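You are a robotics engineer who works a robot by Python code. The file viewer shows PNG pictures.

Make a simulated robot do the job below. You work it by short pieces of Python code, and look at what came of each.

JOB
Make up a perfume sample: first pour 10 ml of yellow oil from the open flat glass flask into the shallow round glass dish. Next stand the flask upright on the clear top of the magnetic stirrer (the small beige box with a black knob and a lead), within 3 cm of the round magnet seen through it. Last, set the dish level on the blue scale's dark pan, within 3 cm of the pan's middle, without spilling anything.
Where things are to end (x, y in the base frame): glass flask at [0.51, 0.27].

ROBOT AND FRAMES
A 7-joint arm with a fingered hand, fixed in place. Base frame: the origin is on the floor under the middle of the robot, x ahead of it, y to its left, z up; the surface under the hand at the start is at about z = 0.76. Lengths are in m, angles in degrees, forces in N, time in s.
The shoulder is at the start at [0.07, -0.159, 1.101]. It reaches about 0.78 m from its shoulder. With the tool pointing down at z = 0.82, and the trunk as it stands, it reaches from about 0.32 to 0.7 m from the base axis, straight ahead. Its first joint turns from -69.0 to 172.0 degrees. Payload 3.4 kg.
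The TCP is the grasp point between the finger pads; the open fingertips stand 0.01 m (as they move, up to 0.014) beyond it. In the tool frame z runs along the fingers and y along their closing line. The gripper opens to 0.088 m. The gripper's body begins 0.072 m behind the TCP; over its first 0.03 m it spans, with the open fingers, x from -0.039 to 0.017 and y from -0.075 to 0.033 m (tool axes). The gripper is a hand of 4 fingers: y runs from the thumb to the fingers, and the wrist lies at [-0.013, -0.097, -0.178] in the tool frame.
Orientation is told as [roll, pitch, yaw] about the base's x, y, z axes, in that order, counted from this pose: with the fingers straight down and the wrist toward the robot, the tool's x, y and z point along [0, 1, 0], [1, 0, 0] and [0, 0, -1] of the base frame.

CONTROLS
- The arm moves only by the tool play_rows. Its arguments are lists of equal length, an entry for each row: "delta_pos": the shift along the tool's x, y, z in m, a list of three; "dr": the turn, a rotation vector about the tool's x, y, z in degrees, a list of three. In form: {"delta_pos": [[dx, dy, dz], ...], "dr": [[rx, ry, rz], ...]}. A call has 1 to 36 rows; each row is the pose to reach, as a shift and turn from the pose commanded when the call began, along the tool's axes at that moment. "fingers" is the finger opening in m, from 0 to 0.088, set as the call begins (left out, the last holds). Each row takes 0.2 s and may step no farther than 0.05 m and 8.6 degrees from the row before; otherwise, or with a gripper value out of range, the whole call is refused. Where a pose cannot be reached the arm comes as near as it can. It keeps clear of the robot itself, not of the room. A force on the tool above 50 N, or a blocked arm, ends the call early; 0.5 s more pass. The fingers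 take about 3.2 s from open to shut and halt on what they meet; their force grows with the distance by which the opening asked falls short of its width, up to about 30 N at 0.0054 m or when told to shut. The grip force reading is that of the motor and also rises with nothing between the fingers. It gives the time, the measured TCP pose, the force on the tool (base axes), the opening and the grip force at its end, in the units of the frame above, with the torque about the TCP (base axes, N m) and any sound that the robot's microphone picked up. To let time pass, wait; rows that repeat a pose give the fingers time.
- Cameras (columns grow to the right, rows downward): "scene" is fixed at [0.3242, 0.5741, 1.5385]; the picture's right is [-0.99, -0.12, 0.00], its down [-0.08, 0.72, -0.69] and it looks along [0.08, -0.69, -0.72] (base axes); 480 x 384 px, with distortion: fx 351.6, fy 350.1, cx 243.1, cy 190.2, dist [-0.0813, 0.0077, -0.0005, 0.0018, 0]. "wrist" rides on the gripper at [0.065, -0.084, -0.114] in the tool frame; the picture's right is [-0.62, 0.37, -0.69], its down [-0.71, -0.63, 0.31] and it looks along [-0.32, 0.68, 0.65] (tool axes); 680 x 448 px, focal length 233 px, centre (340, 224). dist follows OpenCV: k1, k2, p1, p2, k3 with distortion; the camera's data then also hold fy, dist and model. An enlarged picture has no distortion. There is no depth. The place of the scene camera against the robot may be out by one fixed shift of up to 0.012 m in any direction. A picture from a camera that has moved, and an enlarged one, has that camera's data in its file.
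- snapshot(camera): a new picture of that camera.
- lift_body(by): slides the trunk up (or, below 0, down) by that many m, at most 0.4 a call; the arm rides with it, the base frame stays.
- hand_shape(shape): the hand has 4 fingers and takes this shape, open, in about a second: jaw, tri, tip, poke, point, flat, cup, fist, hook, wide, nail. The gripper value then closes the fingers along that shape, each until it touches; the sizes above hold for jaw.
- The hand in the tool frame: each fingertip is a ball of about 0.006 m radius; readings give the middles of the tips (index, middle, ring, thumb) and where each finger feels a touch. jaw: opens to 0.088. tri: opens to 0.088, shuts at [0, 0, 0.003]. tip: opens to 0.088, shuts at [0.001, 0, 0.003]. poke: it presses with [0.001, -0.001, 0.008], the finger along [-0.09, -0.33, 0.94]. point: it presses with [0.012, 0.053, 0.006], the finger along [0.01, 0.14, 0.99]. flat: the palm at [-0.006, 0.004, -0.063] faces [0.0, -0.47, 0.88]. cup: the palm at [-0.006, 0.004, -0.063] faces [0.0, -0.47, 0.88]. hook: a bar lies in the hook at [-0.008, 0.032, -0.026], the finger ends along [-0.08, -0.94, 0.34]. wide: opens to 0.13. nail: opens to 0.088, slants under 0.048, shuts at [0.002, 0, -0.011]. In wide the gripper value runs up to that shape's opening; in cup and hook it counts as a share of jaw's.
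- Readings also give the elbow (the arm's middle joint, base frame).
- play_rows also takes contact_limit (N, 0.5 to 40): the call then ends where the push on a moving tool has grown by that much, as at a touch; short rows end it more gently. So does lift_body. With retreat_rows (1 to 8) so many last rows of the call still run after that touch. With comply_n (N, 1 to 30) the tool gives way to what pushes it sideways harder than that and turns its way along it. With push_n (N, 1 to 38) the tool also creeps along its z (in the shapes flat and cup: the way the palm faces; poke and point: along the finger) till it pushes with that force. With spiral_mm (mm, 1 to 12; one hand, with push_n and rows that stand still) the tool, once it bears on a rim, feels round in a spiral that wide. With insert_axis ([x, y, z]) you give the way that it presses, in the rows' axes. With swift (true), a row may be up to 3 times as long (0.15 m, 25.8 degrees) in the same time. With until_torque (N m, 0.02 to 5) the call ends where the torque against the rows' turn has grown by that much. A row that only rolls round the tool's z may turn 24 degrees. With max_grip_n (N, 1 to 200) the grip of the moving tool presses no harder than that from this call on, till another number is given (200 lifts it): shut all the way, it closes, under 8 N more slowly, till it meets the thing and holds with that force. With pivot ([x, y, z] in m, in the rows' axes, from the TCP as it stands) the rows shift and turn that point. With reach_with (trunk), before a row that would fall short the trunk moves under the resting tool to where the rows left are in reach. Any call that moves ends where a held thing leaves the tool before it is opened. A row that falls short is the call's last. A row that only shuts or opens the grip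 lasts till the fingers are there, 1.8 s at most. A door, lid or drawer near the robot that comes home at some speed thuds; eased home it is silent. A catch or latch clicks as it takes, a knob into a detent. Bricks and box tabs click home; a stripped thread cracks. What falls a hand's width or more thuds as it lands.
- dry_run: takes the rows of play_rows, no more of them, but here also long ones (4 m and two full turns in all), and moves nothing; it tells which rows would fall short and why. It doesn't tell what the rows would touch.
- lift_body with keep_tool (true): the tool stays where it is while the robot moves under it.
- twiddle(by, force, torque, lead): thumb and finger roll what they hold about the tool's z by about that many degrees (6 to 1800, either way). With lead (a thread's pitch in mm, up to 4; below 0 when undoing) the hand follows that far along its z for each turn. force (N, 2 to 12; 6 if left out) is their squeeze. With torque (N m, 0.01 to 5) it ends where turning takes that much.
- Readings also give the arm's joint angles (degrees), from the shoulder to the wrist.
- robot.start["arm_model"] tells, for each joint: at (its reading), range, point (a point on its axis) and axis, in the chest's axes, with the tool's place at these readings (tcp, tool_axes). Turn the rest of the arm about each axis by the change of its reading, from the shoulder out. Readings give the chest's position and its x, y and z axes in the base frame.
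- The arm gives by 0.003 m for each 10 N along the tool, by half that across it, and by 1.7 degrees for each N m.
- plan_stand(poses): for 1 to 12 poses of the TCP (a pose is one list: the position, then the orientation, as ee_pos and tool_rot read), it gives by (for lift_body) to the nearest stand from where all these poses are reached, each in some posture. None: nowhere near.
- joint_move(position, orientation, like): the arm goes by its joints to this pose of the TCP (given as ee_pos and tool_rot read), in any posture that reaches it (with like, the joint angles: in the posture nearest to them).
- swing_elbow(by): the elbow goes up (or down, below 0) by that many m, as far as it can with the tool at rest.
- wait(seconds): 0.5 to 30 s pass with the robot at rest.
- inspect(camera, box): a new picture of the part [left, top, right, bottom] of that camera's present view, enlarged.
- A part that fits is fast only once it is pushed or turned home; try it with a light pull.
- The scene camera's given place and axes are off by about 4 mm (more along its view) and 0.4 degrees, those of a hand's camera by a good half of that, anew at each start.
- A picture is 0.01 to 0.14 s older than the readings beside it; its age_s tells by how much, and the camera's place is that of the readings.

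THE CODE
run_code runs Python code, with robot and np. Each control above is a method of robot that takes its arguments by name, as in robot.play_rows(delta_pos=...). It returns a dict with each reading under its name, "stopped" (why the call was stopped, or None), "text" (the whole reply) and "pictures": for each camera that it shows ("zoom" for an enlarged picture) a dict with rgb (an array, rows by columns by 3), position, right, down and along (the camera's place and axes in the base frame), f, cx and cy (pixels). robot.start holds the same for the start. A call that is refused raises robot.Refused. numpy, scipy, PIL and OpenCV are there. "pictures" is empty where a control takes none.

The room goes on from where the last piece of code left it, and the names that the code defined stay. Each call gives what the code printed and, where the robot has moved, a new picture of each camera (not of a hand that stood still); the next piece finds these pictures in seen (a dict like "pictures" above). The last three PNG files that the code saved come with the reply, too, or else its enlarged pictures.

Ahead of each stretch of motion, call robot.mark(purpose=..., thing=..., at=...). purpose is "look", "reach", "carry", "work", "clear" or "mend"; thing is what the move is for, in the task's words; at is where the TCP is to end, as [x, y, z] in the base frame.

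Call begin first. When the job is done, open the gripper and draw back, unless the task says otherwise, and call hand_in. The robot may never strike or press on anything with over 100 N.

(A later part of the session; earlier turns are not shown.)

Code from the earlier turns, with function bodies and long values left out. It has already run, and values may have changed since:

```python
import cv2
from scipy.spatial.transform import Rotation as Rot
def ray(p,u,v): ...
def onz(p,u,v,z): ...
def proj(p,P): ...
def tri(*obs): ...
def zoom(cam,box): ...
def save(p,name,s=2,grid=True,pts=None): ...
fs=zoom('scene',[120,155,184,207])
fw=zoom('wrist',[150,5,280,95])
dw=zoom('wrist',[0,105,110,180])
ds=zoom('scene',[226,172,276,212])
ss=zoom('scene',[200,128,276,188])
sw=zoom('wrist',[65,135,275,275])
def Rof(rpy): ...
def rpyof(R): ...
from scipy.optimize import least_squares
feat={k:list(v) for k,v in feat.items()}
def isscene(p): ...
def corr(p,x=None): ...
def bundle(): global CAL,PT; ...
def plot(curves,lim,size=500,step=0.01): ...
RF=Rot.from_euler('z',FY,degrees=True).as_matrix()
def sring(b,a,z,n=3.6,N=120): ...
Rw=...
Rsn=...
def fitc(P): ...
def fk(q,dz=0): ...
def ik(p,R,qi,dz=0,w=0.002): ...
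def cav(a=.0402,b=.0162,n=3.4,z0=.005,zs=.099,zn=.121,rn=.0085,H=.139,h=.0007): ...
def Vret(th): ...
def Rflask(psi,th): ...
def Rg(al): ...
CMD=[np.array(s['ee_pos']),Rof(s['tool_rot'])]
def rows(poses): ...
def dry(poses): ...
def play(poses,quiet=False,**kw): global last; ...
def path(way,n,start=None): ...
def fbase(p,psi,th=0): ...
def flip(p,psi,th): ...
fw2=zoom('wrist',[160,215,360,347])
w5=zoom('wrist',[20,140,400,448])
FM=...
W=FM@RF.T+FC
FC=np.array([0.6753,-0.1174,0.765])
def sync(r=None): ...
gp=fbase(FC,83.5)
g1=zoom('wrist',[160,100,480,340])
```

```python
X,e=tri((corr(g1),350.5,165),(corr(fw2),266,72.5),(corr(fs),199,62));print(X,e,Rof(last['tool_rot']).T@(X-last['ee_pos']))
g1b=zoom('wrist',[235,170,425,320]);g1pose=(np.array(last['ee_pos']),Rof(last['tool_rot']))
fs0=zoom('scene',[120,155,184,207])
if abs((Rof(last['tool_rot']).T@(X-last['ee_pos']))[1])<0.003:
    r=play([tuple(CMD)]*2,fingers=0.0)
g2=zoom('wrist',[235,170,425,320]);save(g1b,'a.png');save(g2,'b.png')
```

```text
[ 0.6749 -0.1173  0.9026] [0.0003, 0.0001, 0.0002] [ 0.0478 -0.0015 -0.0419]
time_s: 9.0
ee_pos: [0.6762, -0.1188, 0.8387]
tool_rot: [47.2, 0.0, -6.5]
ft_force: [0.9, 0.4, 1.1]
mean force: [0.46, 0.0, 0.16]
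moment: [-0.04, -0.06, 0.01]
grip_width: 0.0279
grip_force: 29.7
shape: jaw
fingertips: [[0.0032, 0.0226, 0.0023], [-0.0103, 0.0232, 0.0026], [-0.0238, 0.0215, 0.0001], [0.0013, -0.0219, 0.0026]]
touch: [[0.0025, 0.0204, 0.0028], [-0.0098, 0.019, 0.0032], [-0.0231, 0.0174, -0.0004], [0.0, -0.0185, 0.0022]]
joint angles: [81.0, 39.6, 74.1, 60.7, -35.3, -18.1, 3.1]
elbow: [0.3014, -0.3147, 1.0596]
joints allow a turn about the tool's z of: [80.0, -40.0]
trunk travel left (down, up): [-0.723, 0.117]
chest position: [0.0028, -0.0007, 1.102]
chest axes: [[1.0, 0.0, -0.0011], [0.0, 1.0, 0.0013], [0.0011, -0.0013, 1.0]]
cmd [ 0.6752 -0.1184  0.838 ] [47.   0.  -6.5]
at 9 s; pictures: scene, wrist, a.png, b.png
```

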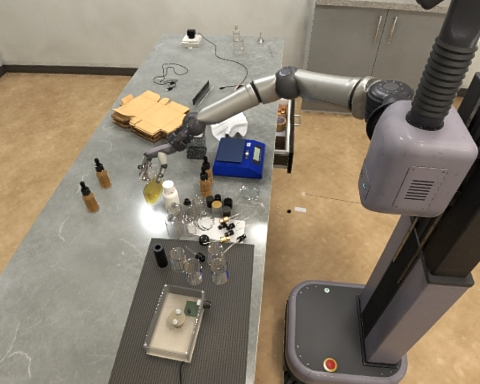

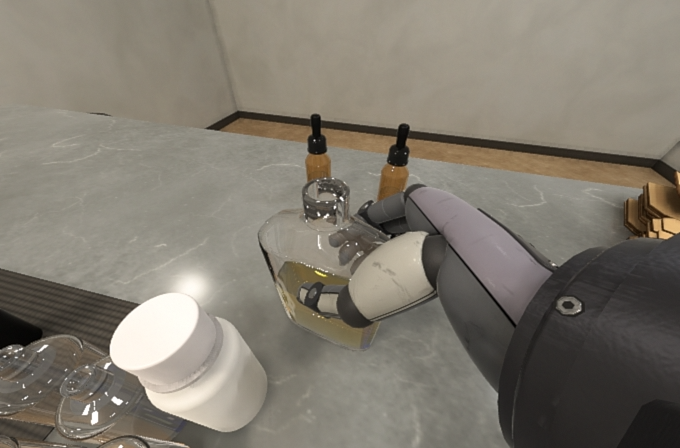

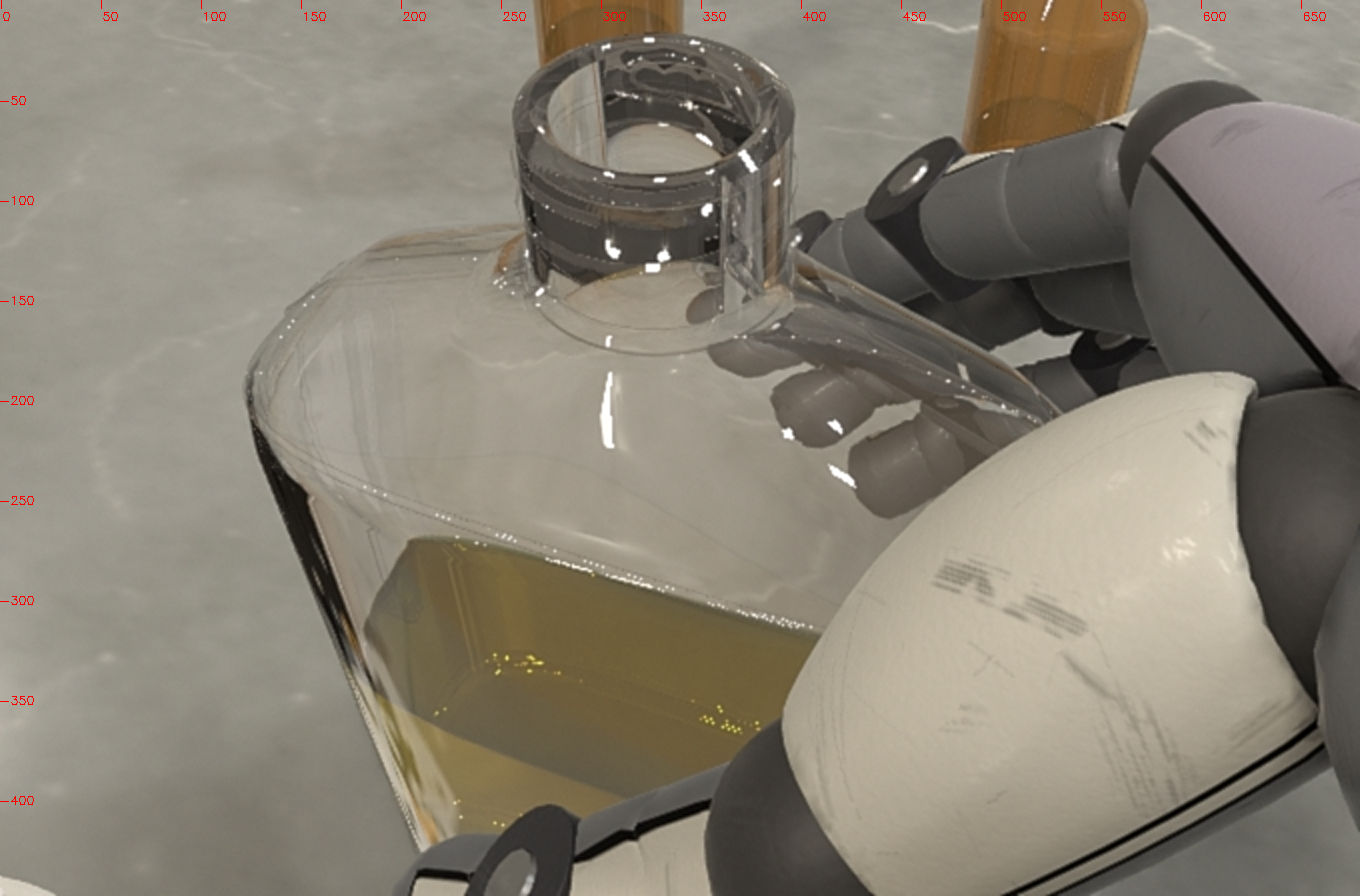

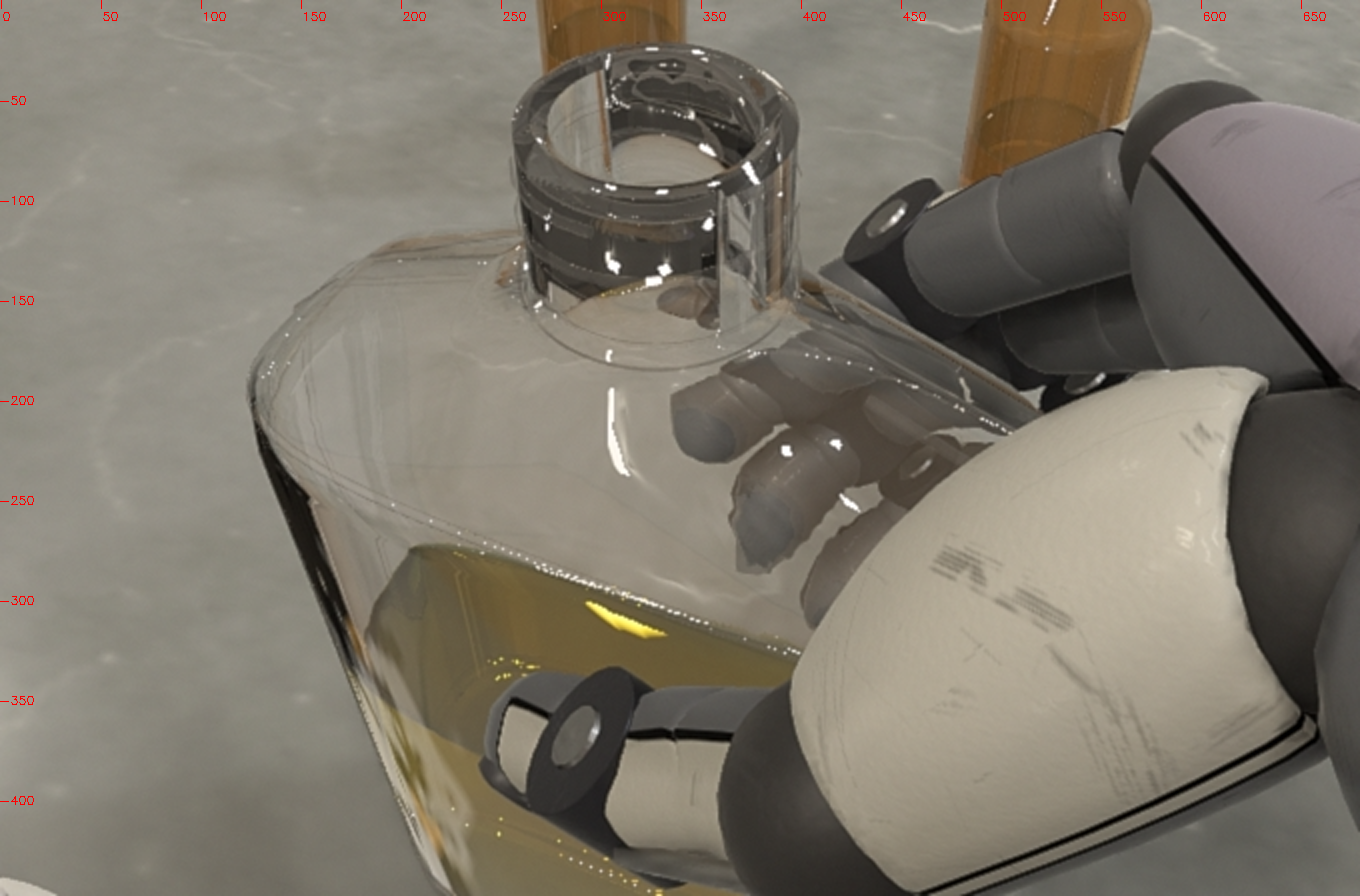

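```python
robot.mark(purpose='carry',thing='glass flask',at=[0.676,-0.119,0.939])
last=robot.lift_body(by=0.10);print(last['text']);sync()
g3=zoom('wrist',[235,170,425,320]);g3pose=tuple(CMD);g4=zoom('wrist',[200,170,480,360]);f3=zoom('scene',[105,122,180,182])
save(g3,'a.png');save(g4,'b.png');save(f3,'c.png')
```

```text
time_s: 10.9
ee_pos: [0.6758, -0.1205, 0.9384]
tool_rot: [47.2, 0.1, -6.6]
ft_force: [-0.5, 0.2, -2.8]
moment: [-0.03, 0.03, 0.0]
grip_width: 0.027
grip_force: 30.0
shape: jaw
fingertips: [[0.0032, 0.0234, 0.0035], [-0.0103, 0.0232, 0.0026], [-0.0228, 0.0224, -0.0004], [-0.0007, -0.0207, 0.0026]]
touch: [[0.0033, 0.0202, 0.0032], [-0.0099, 0.0203, 0.0037], [-0.0235, 0.0183, -0.0001], [-0.0009, -0.0183, 0.0019]]
joint angles: [81.5, 40.0, 74.2, 61.3, -36.9, -18.2, 4.8]
elbow: [0.2975, -0.3157, 1.1578]
trunk travel left (down, up): [-0.823, 0.017]
chest position: [0.0021, -0.0023, 1.1993]
chest axes: [[1.0, 0.0, -0.0015], [0.0, 1.0, 0.0014], [0.0015, -0.0014, 1.0]]
at 11 s; pictures: scene, wrist, a.png, b.png, c.png
```

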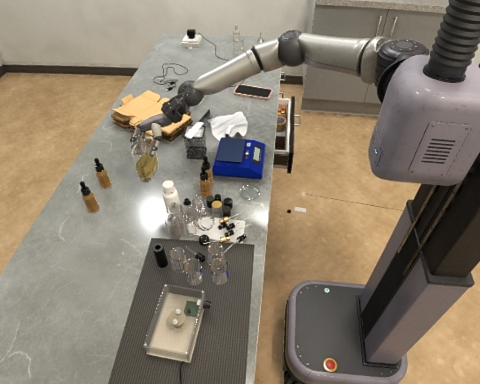

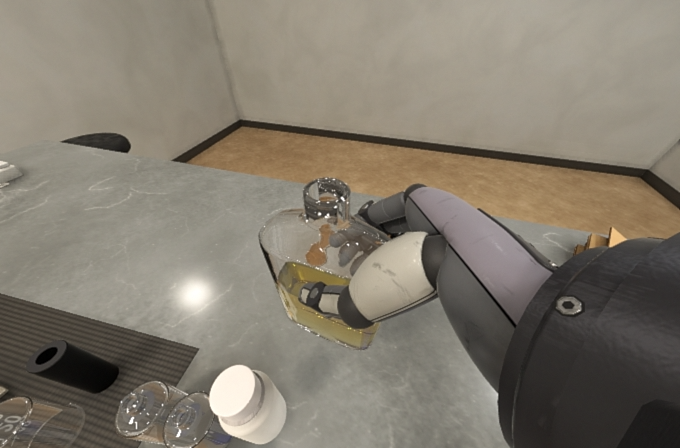

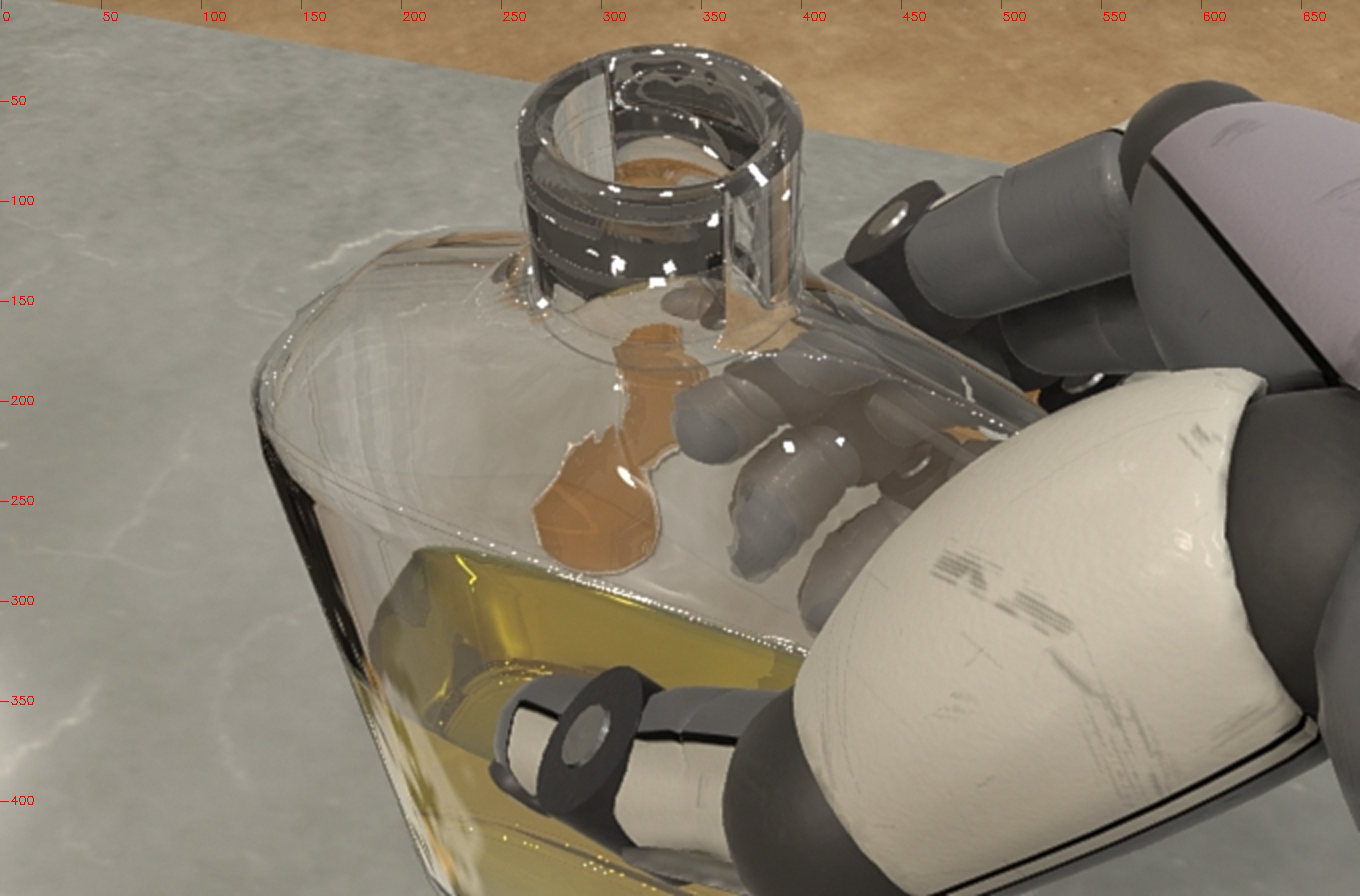

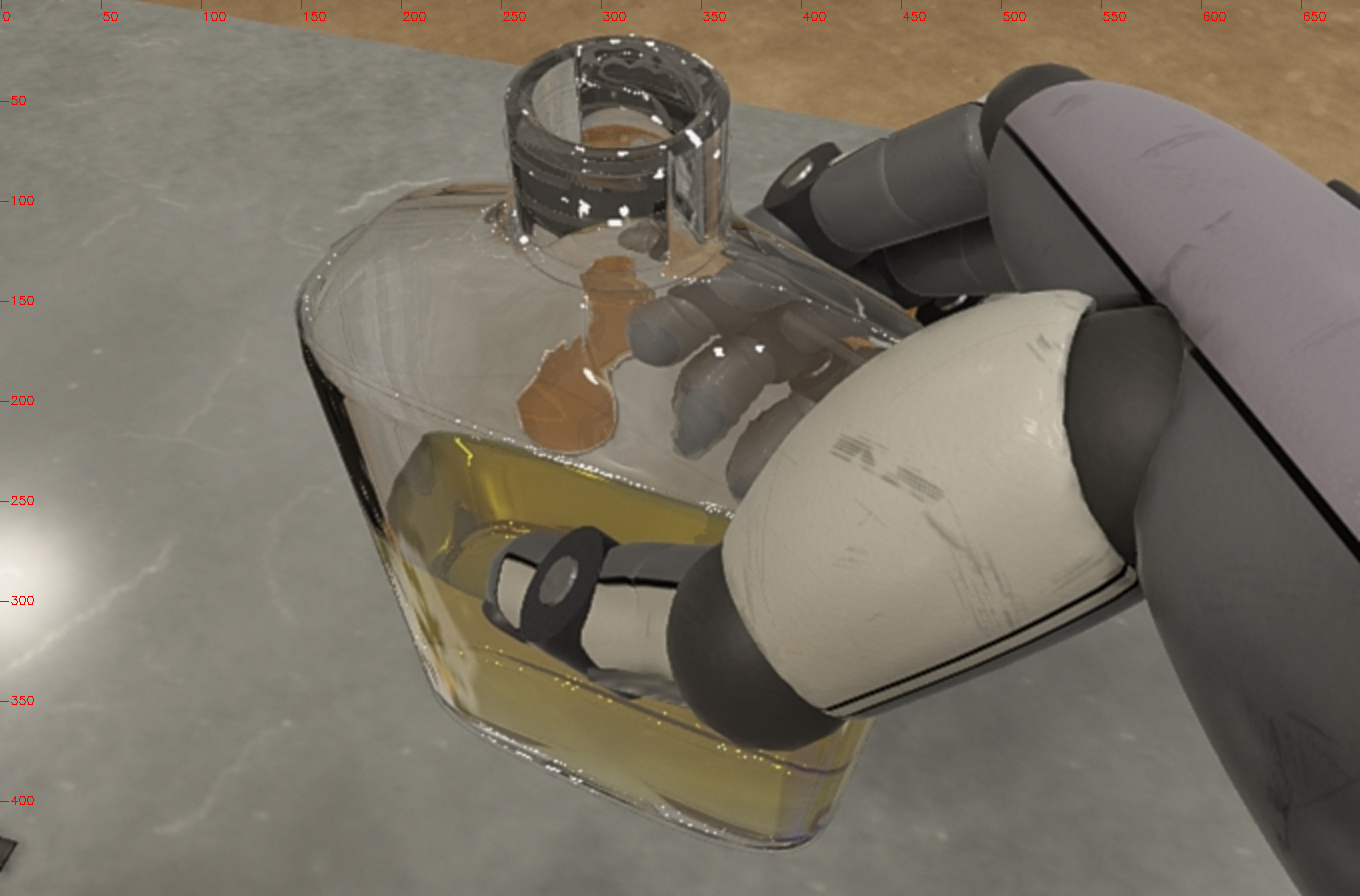

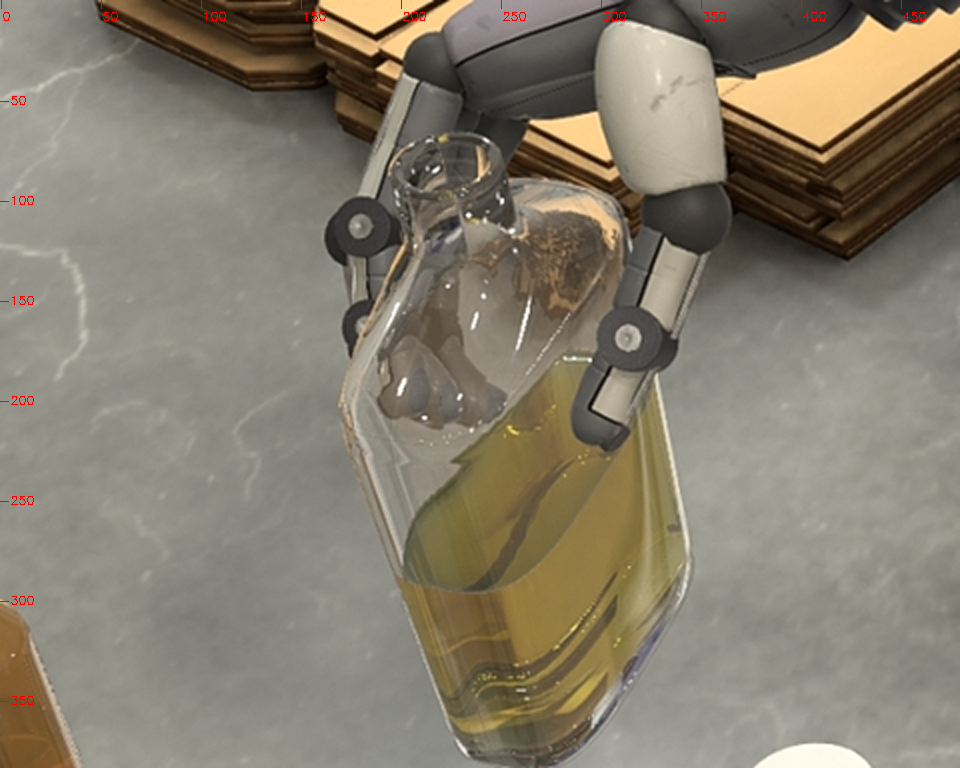

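```python
def body(sh):
    b,a,n,zs,rb=sh
    rs=[sring(b-rb*(1-np.sin(t)),a-rb*(1-np.sin(t)),rb*(1-np.cos(t)),n,160) for t in np.linspace(0,np.pi/2,5)]
    return np.vstack(rs+[sring(b,a,zs,n,160)])
def sild(p,W,pts):
    q=proj(corr(p),W);h=cv2.convexHull(q.astype(np.float32),returnPoints=False)[:,0];A=q[h];B=np.roll(A,-1,0)
    N=np.stack([(B-A)[:,1],-(B-A)[:,0]],1);N/=np.linalg.norm(N,axis=1)[:,None]+1e-12
    if ((A.mean(0)-A[0])@N[0])>0:N=-N
    d=np.array([np.max(((x-A)*N).sum(1)) for x in np.array(pts)/2-.25])
    return d/p['f']*np.linalg.norm(W.mean(0)-p['position'])*1000
S_t=[(fs,[(292,410),(335,525),(395,705),(590,210),(612,335),(635,450),(640,545),(590,670),(555,720)]),
(fw,[(435,155),(400,305),(345,510),(339,555),(352,597),(390,662),(450,738),(520,812),(580,867),(620,883),(660,880),(695,858),(780,712),(860,572)]),
(fw2,[(297,385),(350,455),(430,560),(520,690),(560,738),(650,785),(760,832),(860,866),(905,868),(940,848),(985,590),(976,490)]),
(g1b,[(256,450),(300,575),(345,690),(415,845)])]
S_h=[(g4,[(305,370),(345,465),(380,550),(425,680),(445,715),(500,752),(600,797),(700,838),(760,852),(800,847),(825,825),(868,725)]),
(f3,[(345,445),(395,585),(452,735),(470,758),(520,767),(565,757),(620,708),(670,635),(692,580),(688,520),(665,400)])]
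def f1(x):
    W=body(x[:5])@Rot.from_euler('z',x[5],degrees=True).as_matrix().T+x[6:9]
    return np.r_[np.concatenate([sild(p,W,pts) for p,pts in S_t]),(x[6:8]-[.675,-.1174])*2000,(x[3]-.1)*1000,(x[4]-.004)*300]
so=least_squares(f1,[.018,.043,3.5,.1,.004,-6.5,*FC],x_scale=[.001,.001,.3,.001,.001,1,.001,.001,.001],diff_step=1e-4);print(so.x,so.fun.std());SH=so.x[:5];H=0.9026-so.x[8];print('H',H)
M,e=tri((corr(g3),330,62),(corr(f3),223,86));print(M,e)
def f2(x):
    R=Rot.from_euler('xyz',x[3:],degrees=True).as_matrix();W=body(SH)@R.T+x[:3]
    return np.r_[np.concatenate([sild(p,W,pts) for p,pts in S_h]),(R@[0,0,H]+x[:3]-M)*2000]
so=least_squares(f2,[.676,-.119,.865,0.5,0.5,-6.5],x_scale=[.001]*3+[1]*3,diff_step=1e-4);print(so.x,so.fun.std())
Rf=Rot.from_euler('xyz',so.x[3:],degrees=True).as_matrix();G=Rf.T@(CMD[0]-so.x[:3]);RG=Rf.T@CMD[1];print(G,RG)
Fpose3=(so.x[:3].copy(),Rf)
for z in(0.777,0.778,0.779):
    print(z,fitc(np.array([onz(corr(dw),u,v,z) for u,v in Rw])),fitc(np.array([onz(corr(ds),u,v,z) for u,v in Rsn])))
print('scale',tri((corr(ss),303,255),(corr(sw),185,121)),tri((corr(ss),384,293),(corr(sw),68,175)),onz(corr(ss),388,325,.765),onz(corr(ss),85,304,.765))
```

```text
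[ 0.0188  0.0423  3.3253  0.1002  0.0124 -3.7751  0.6761 -0.1179  0.7609] 1.63614808724018
H 0.14171725800839496
[ 0.674  -0.1188  1.0001] [0.0008, 0.0008]
[ 0.6742 -0.1189  0.8591 -0.157  -0.136  -7.4569] 1.2948998675249586
[ 0.002  -0.0016  0.0793] [[-0.0071  0.9999 -0.0138]
 [ 0.6774  0.015   0.7355]
 [ 0.7356 -0.0041 -0.6774]]
0.777 (array([ 0.3909, -0.1578,  0.0307]), np.float64(8.715267304058345e-05)) (array([ 0.39  , -0.1601,  0.0308]), np.float64(0.0001731528724313096))
0.778 (array([ 0.3905, -0.1583,  0.0307]), np.float64(8.694793947065045e-05)) (array([ 0.3899, -0.1591,  0.0308]), np.float64(0.00017292686542613001))
0.779 (array([ 0.3902, -0.1588,  0.0306]), np.float64(8.674320590069917e-05)) (array([ 0.3898, -0.1582,  0.0307]), np.float64(0.00017270085842094375))
scale (array([ 0.4042, -0.2357,  0.8049]), [0.0002, 0.0002]) (array([ 0.3634, -0.2299,  0.7889]), [0.0001, 0.0001]) [ 0.3606 -0.232   0.765 ] [ 0.5153 -0.2304  0.765 ]
at 11 s; pictures: none, as the robot has not moved
```

```python
def sild(p,W,pts):
    q=proj(corr(p),W);t=np.linspace(0,2*np.pi,1440,endpoint=False);N=np.stack([np.cos(t),np.sin(t)],1)
    h=(q@N.T).max(0);d=((np.array(pts)/2-.25)@N.T-h).max(1)
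    return d/p['f']*((W.mean(0)-p['position'])@p['along'])*1000
def lsq(f,x0,sc,**k):
    x0=np.array(x0,float);sc=np.array(sc,float)
    so=least_squares(lambda u:f(x0+(u-10)*sc),np.full(len(x0),10.),diff_step=2e-3,**k);so.x=x0+(so.x-10)*sc;return so
so=lsq(f1,[.018,.043,3.5,.1,.004,-6.5,*FC],[.001,.001,.3,.001,.001,1,.001,.001,.001],loss='soft_l1',f_scale=.3,max_nfev=30);print(so.x,so.fun.round(1));SH=so.x[:5];H=0.9026-so.x[8];print('H',H);FT=so.x.copy()
so=lsq(f2,[.676,-.119,.865,0.5,0.5,-6.5],[.001]*3+[1]*3,loss='soft_l1',f_scale=.3,max_nfev=30);print(so.x,so.fun.round(1))
Rf=Rot.from_euler('xyz',so.x[3:],degrees=True).as_matrix();G=Rf.T@(CMD[0]-so.x[:3]);RG=Rf.T@CMD[1];print(G,RG)
Fpose3=(so.x[:3].copy(),Rf)
W=np.vstack([body(SH)[::2],sring(.0113,.0113,H,2,60),sring(.0085,.0085,H,2,60)])@Rf.T+so.x[:3]
save(corr(g4),'a.png',pts=W);save(corr(f3),'b.png',pts=W)
```

```text
[ 0.0182  0.0424  3.4416  0.1001  0.0131 -3.6526  0.6758 -0.1174  0.7601] [ 1.6  0.  -0.8  1.7 -0.  -0.9  0.1  1.3  0.4  0.2 -2.2 -4.  -2.1 -0.3  1.1  1.5  0.4  0.1 -0.3  0.  -0.3  1.3  2.8  1.5  0.2 -1.8 -3.  -1.6 -1.3
 -0.7  0.  -0.1 -1.7 -0.7  0.3  1.9  1.4  0.4 -2.2  1.6 -0.   0.1  2.7]
H 0.14246298794621615
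[ 0.674  -0.1185  0.8581  0.0882 -0.0023 -7.6405] [ 1.5 -0.1 -1.4 -1.6  0.1  0.4  0.  -0.2 -0.6 -1.4 -2.4 -1.4  1.5 -0.1 -2.4 -2.  -2.9 -1.4  1.3  2.   0.9 -0.   1.1 -0.   0.1  1. ]
[ 0.0021 -0.0016  0.0803] [[-0.011   0.9998 -0.0145]
 [ 0.6805  0.0182  0.7325]
 [ 0.7327 -0.0018 -0.6806]]
at 11 s; pictures: a.png, b.png
```

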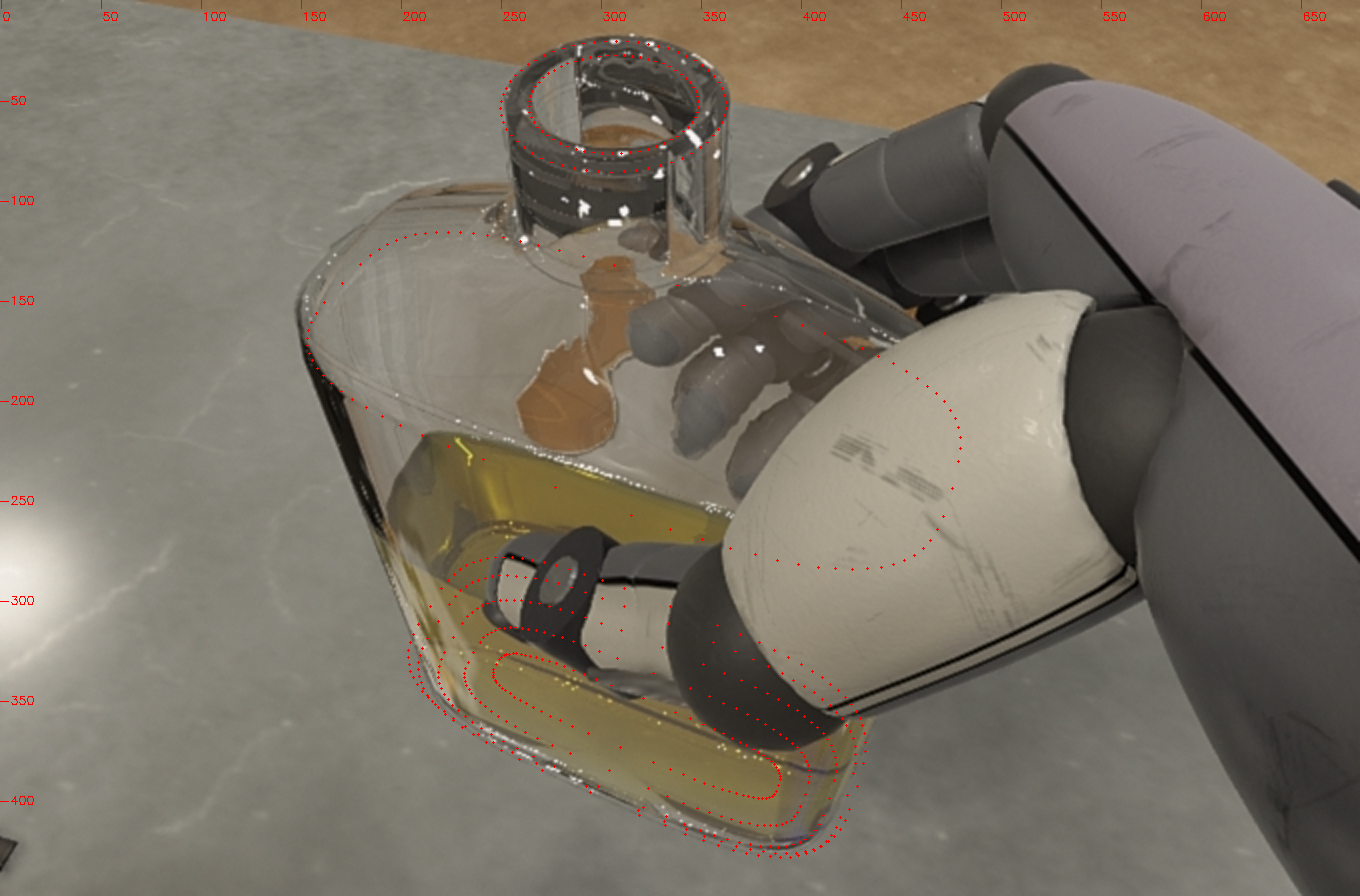

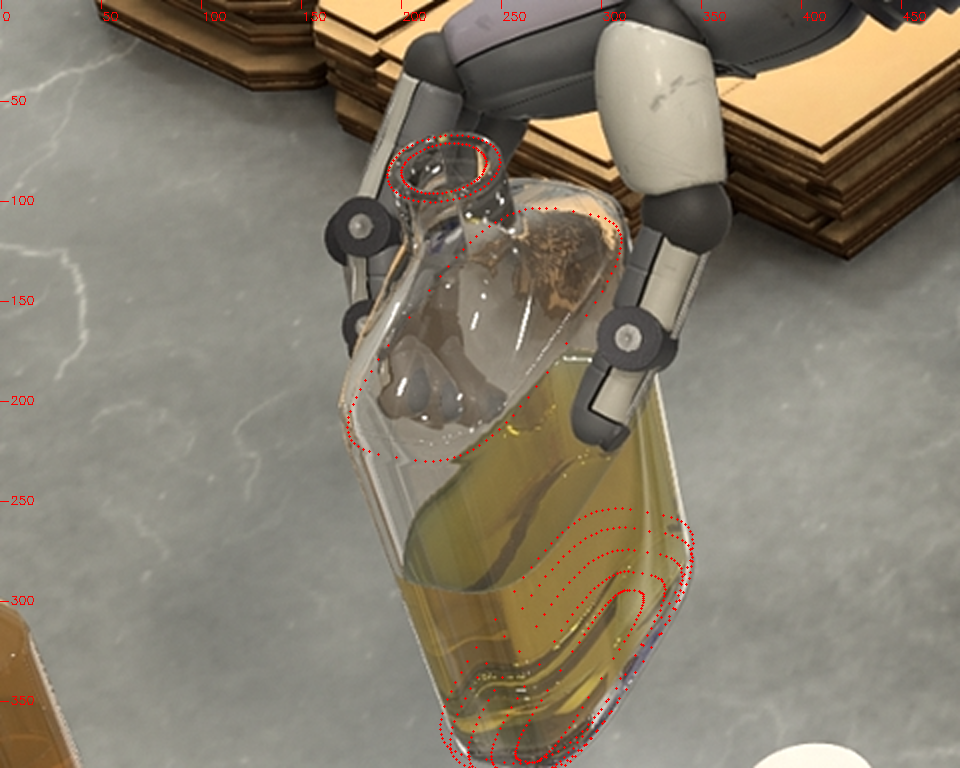

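```python
def body(sh):
    b,a,n,zs,rb,b0,a0=sh
    rs=[sring(b0-rb*(1-np.sin(t)),a0-rb*(1-np.sin(t)),rb*(1-np.cos(t)),n,160) for t in np.linspace(0,np.pi/2,4)]
    return np.vstack(rs+[sring(b,a,zs,n,160)])
def f1(x):
    W=body(x[:7])@Rot.from_euler('z',x[7],degrees=True).as_matrix().T+x[8:11]
    return np.r_[np.concatenate([sild(p,W,pts) for p,pts in S_t]),(x[8:10]-[.675,-.1174])*2000,(x[3]-.1)*1000,(x[4]-.003)*300]
so=lsq(f1,[.018,.045,3.5,.1,.003,.017,.038,-6.5,*FC],[.001,.001,.3,.001,.001,.001,.001,1,.001,.001,.001],loss='soft_l1',f_scale=.3,max_nfev=30);print(so.x,so.fun.round(1));SH=so.x[:7];H=0.9026-so.x[10];print('H',H);FT=so.x.copy()
so=lsq(f2,[.676,-.119,.865,0.5,0.5,-6.5],[.001]*3+[1]*3,loss='soft_l1',f_scale=.3,max_nfev=30);print(so.x,so.fun.round(1))
Rf=Rot.from_euler('xyz',so.x[3:],degrees=True).as_matrix();G=Rf.T@(CMD[0]-so.x[:3]);RG=Rf.T@CMD[1];print(G,RG)
Fpose3=(so.x[:3].copy(),Rf)
W=np.vstack([body(SH)[::2],sring(.0113,.0113,H,2,60),sring(.0085,.0085,H,2,60)])@Rf.T+so.x[:3]
save(corr(g4),'a.png',pts=W);save(corr(f3),'b.png',pts=W)
```

```text
[ 0.0199  0.0448  3.0882  0.1     0.0036  0.0167  0.0401 -4.6345  0.6756 -0.1177  0.7637] [-0.2 -0.1  1.5  0.1 -0.1  0.3 -0.1  1.1  0.5 -1.1 -1.3 -0.2 -0.6 -0.2  0.9  1.  -0.1 -0.  -0.4  0.1  2.5  1.7  0.7  0.2 -0.1 -0.6 -0.  -0.2 -0.9
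 -0.7  0.   0.1 -1.1 -0.2 -0.8  0.5  1.4  1.6  0.8  1.3 -0.6  0.   0.2]
H 0.13891376740750871
[ 0.6732 -0.1178  0.8615  0.3497  0.4139 -8.9082] [ 0.1 -0.4 -0.7  0.2  0.7  0.1 -0.9 -1.3 -1.1 -0.7 -0.1 -0.4 -0.4  0.1  0.1 -1.4 -3.  -1.6  0.1  0.4  0.3  1.1  0.9  0.1 -0.2  0.6]
[ 0.0025 -0.0017  0.077 ] [[-0.0314  0.9992 -0.0258]
 [ 0.6834  0.0403  0.7289]
 [ 0.7294  0.0052 -0.6841]]
at 11 s; pictures: a.png, b.png
```

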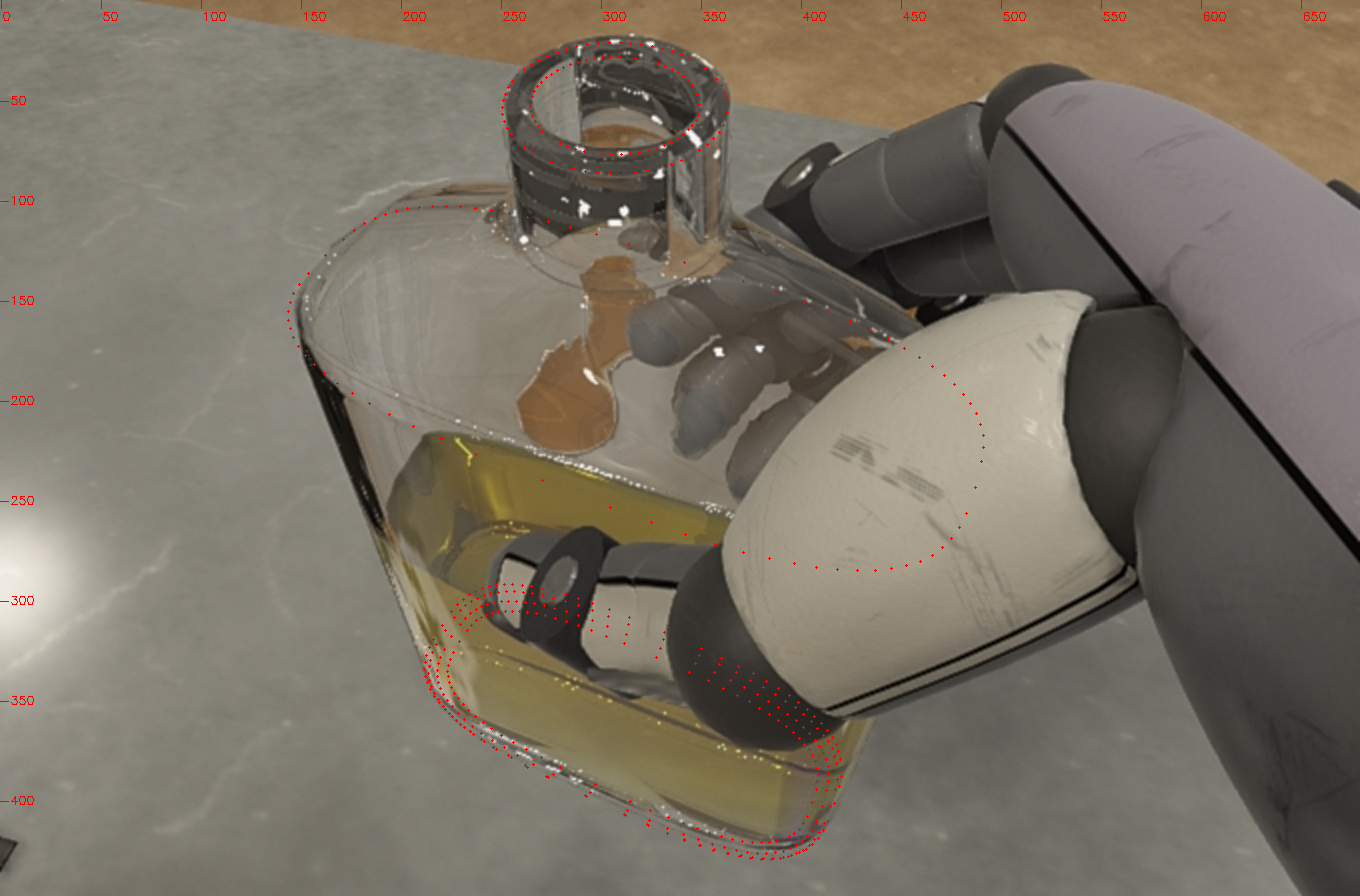

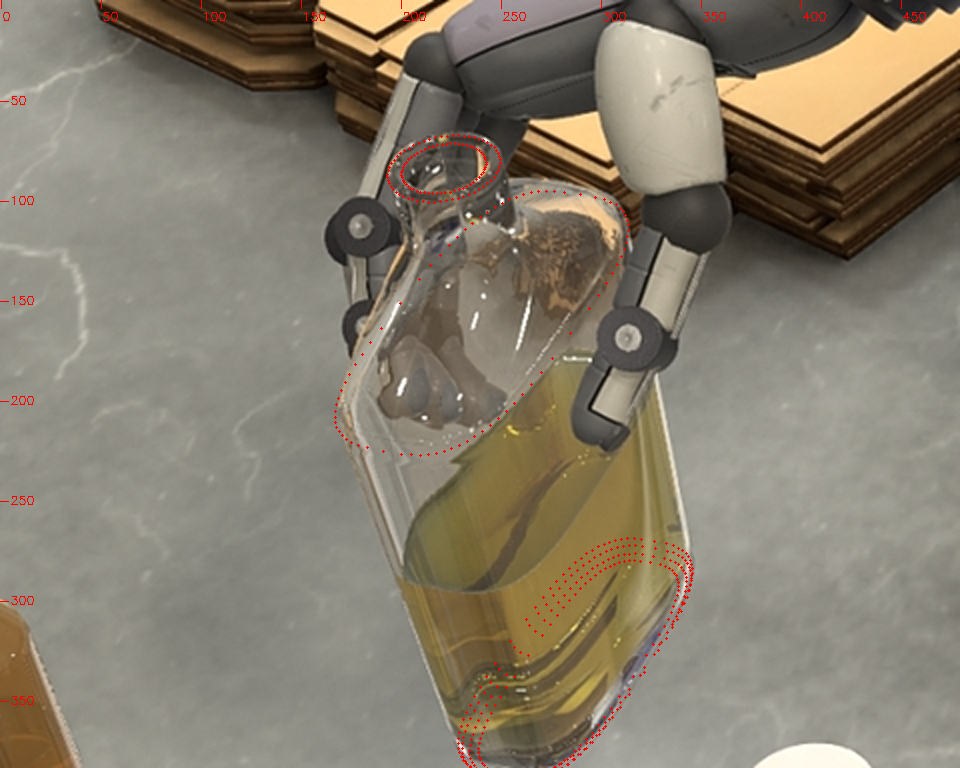

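```python
ZT=0.764;DC=np.array([0.390,-0.1587,0.7785]);LIP=np.array([0,.0095,H])
FPTS=np.vstack([sring(.0167+.0032*z/.1,.040+.005*z/.1,z,3.2,40) for z in np.linspace(0,.1,14)]+[sring(.017,.038,.11,3,30),sring(.0113,.0113,.123,2,16),sring(.0113,.0113,H,2,16)])
CYL={'white':(.605,-.071,.025,.876),'drop1':(.523,-.148,.017,.877),'drop2':(.5255,-.193,.017,.877),'dish':(.39,-.1587,.031,.7785),'caps':(.47,-.095,.05,.794),'bottles':(.56,-.04,.07,.845),'pen':(.58,-.335,.05,.86),'beak':(.48,.11,.085,.83),'tube':(.575,.1,.02,.85)}
BOX={'scale':(.404,.52,-.39,-.226,.806),'scalef':(.355,.38,-.39,-.226,.795),'scalem':(.38,.404,-.39,-.226,.804),'pan':(.426,.509,-.371,-.25,.814),'table':(.315,1,-1,1,ZT)}
def clear(P):
    o={}
    for k,(x,y,r_,z) in CYL.items():
        dh=np.hypot(P[:,0]-x,P[:,1]-y)-r_;dz=P[:,2]-z;o[k]=np.min(np.hypot(np.maximum(dh,0),np.maximum(dz,0))+np.minimum(np.maximum(dh,dz),0))
    for k,(x0,x1,y0,y1,z) in BOX.items():
        d=np.stack([np.maximum(x0-P[:,0],P[:,0]-x1),np.maximum(y0-P[:,1],P[:,1]-y1),P[:,2]-z],1);o[k]=np.min(np.linalg.norm(np.maximum(d,0),axis=1)+np.minimum(d.max(1),0))
    k=min(o,key=o.get);return k,round(float(o[k]),3)
def fpose(p,R): Rf=R@RG.T;return p-Rf@G,Rf
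def report(ps):
    for i,(p,R) in enumerate(ps):
        b,Rf=fpose(p,R);print(i+1,p.round(3),'tilt %.1f'%np.degrees(np.arccos(Rf[2,2])),'lip',(b+Rf@LIP).round(3),clear(FPTS@Rf.T+b),'cam',clear((p+R@[.065,-.084,-.114])[None]))
PSI=38;U=np.array([np.cos(np.radians(PSI)),np.sin(np.radians(PSI)),0])
LP=DC-0.005*U;LP[2]=0.83
def ftcp(p,psi,th): return np.array(p),Rflask(psi,th)@RG
way=[ftcp([.625,-.15,.975],77,3),ftcp([.52,-.195,.99],66,18),ftcp([.41,-.205,.96],50,38),flip(LP+[0,0,.075],40,55),flip(LP+[0,0,.028],PSI,70)]
ps=path(way,26);report(ps);print(dry(ps+[flip(LP,PSI,80),flip(LP,PSI,95)]))
```

```text
max step 0.031 m 5.2 deg
1 [ 0.674 -0.121  0.94 ] tilt 0.5 lip [ 0.674 -0.11   1.002] ('white', 0.034) cam ('drop1', 0.194)
2 [ 0.671 -0.124  0.944] tilt 0.4 lip [ 0.67  -0.113  1.006] ('white', 0.031) cam ('drop1', 0.197)
3 [ 0.664 -0.128  0.95 ] tilt 0.4 lip [ 0.664 -0.117  1.012] ('white', 0.028) cam ('drop1', 0.202)
4 [ 0.654 -0.134  0.959] tilt 0.9 lip [ 0.654 -0.122  1.021] ('white', 0.023) cam ('drop1', 0.21)
5 [ 0.641 -0.142  0.968] tilt 1.8 lip [ 0.641 -0.128  1.03 ] ('white', 0.024) cam ('drop1', 0.218)
6 [ 0.624 -0.151  0.975] tilt 3.1 lip [ 0.625 -0.136  1.037] ('white', 0.029) cam ('drop1', 0.225)
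7 [ 0.602 -0.162  0.981] tilt 5.5 lip [ 0.604 -0.145  1.041] ('white', 0.04) cam ('drop1', 0.232)
8 [ 0.575 -0.176  0.985] tilt 9.3 lip [ 0.579 -0.155  1.045] ('drop2', 0.035) cam ('drop1', 0.24)
9 [ 0.547 -0.188  0.989] tilt 13.6 lip [ 0.554 -0.163  1.046] ('drop1', 0.029) cam ('drop1', 0.247)
10 [ 0.522 -0.195  0.99 ] tilt 17.7 lip [ 0.532 -0.167  1.046] ('drop2', 0.027) cam ('drop1', 0.253)
11 [ 0.499 -0.198  0.989] tilt 21.4 lip [ 0.512 -0.167  1.042] ('drop2', 0.025) cam ('drop1', 0.256)
12 [ 0.477 -0.201  0.985] tilt 25.2 lip [ 0.493 -0.168  1.036] ('drop2', 0.033) cam ('drop1', 0.257)
13 [ 0.455 -0.203  0.979] tilt 29.0 lip [ 0.475 -0.168  1.028] ('drop2', 0.053) cam ('drop1', 0.256)
14 [ 0.435 -0.204  0.971] tilt 32.9 lip [ 0.458 -0.168  1.017] ('drop2', 0.071) cam ('drop1', 0.253)
15 [ 0.415 -0.205  0.963] tilt 36.9 lip [ 0.443 -0.168  1.005] ('scale', 0.071) cam ('drop1', 0.248)
16 [ 0.396 -0.205  0.95 ] tilt 40.9 lip [ 0.427 -0.167  0.99 ] ('scalem', 0.061) cam ('drop1', 0.242)
17 [ 0.375 -0.203  0.928] tilt 45.0 lip [ 0.41  -0.165  0.964] ('scalem', 0.046) cam ('drop1', 0.229)
18 [ 0.357 -0.202  0.904] tilt 49.3 lip [ 0.395 -0.163  0.936] ('scalef', 0.033) cam ('drop1', 0.215)
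19 [ 0.345 -0.201  0.883] tilt 53.7 lip [ 0.387 -0.162  0.911] ('scalef', 0.032) cam ('drop1', 0.202)
20 [ 0.342 -0.2    0.871] tilt 57.8 lip [ 0.386 -0.161  0.894] ('scalef', 0.028) cam ('drop1', 0.19)
21 [ 0.34  -0.201  0.862] tilt 61.4 lip [ 0.385 -0.161  0.882] ('scalef', 0.026) cam ('caps', 0.176)
22 [ 0.339 -0.201  0.856] tilt 64.4 lip [ 0.385 -0.161  0.872] ('scalef', 0.024) cam ('caps', 0.165)
23 [ 0.339 -0.201  0.852] tilt 66.8 lip [ 0.386 -0.161  0.866] ('scalef', 0.022) cam ('caps', 0.156)
24 [ 0.339 -0.202  0.849] tilt 68.6 lip [ 0.386 -0.162  0.861] ('scalef', 0.021) cam ('caps', 0.15)
25 [ 0.339 -0.202  0.848] tilt 69.6 lip [ 0.386 -0.162  0.859] ('scalef', 0.021) cam ('caps', 0.147)
26 [ 0.339 -0.202  0.847] tilt 70.0 lip [ 0.386 -0.162  0.858] ('scalef', 0.021) cam ('caps', 0.146)
every row is in reach
fingertips at the last pose, as now bent (base frame): [[0.353, -0.218, 0.841], [0.347, -0.224, 0.851], [0.342, -0.228, 0.862], [0.325, -0.185, 0.847]]
at 11 s; pictures: scene, wrist
```

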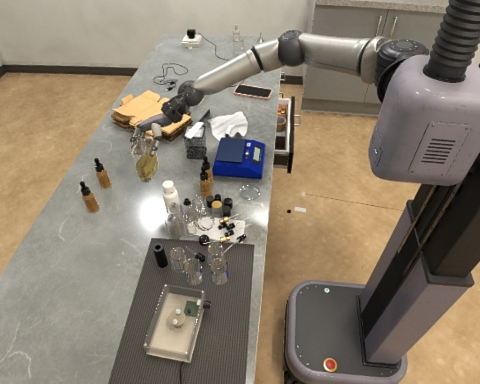

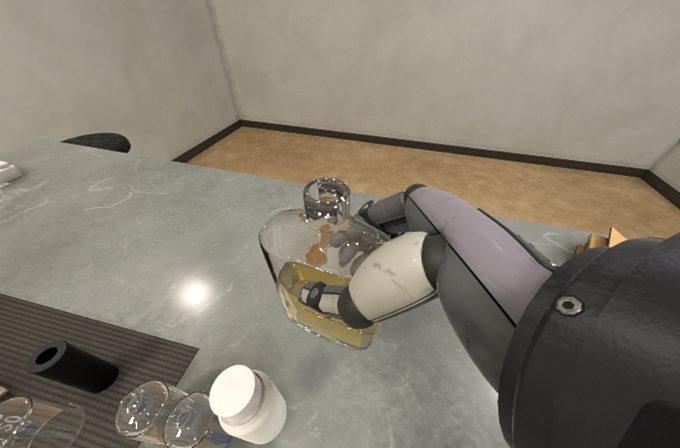

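```python
way=[ftcp([.635,-.15,.985],78,2),ftcp([.52,-.195,1.0],66,17),ftcp([.405,-.205,.968],49,37),flip(LP+[0,0,.085],40,54),flip(LP+[0,0,.04],PSI,66)]
ps=path(way,32)
robot.mark(purpose='carry',thing='glass flask',at=ps[-1][0].tolist())
r=play(ps)
p1=zoom('wrist',[150,110,430,300]);q1=zoom('scene',[205,120,325,216]);save(p1,'a.png');save(q1,'b.png')
```

```text
max step 0.025 m 4.1 deg
time_s: 18.4
ee_pos: [0.3391, -0.1992, 0.8558]
tool_rot: [-18.8, 1.9, -50.7]
ft_force: [0.1, 0.2, -3.4]
moment: [0.04, -0.01, -0.03]
grip_width: 0.0264
grip_force: 29.6
shape: jaw
fingertips: [[0.0064, 0.0218, 0.0028], [-0.0087, 0.0229, 0.0025], [-0.0237, 0.0227, 0.0002], [-0.0007, -0.0207, 0.0026]]
touch: [[0.0072, 0.0193, 0.0025], [-0.0092, 0.019, 0.0033], [-0.0247, 0.0193, -0.0002], [-0.0015, -0.0179, 0.0025]]
joint angles: [121.4, -3.1, 10.9, 127.6, 78.6, 47.6, -24.0]
elbow: [0.3218, -0.1377, 1.3215]
joints allow a turn about the tool's z of: [290.0, -280.0]
trunk travel left (down, up): [-0.823, 0.017]
chest position: [0.001, -0.0003, 1.2013]
chest axes: [[1.0, 0.0, -0.0008], [0.0, 1.0, 0.0008], [0.0008, -0.0008, 1.0]]
cmd [ 0.3394 -0.2014  0.8551] [-19.139    1.9883 -50.7863]
at 18 s; pictures: scene, wrist, a.png, b.png
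```

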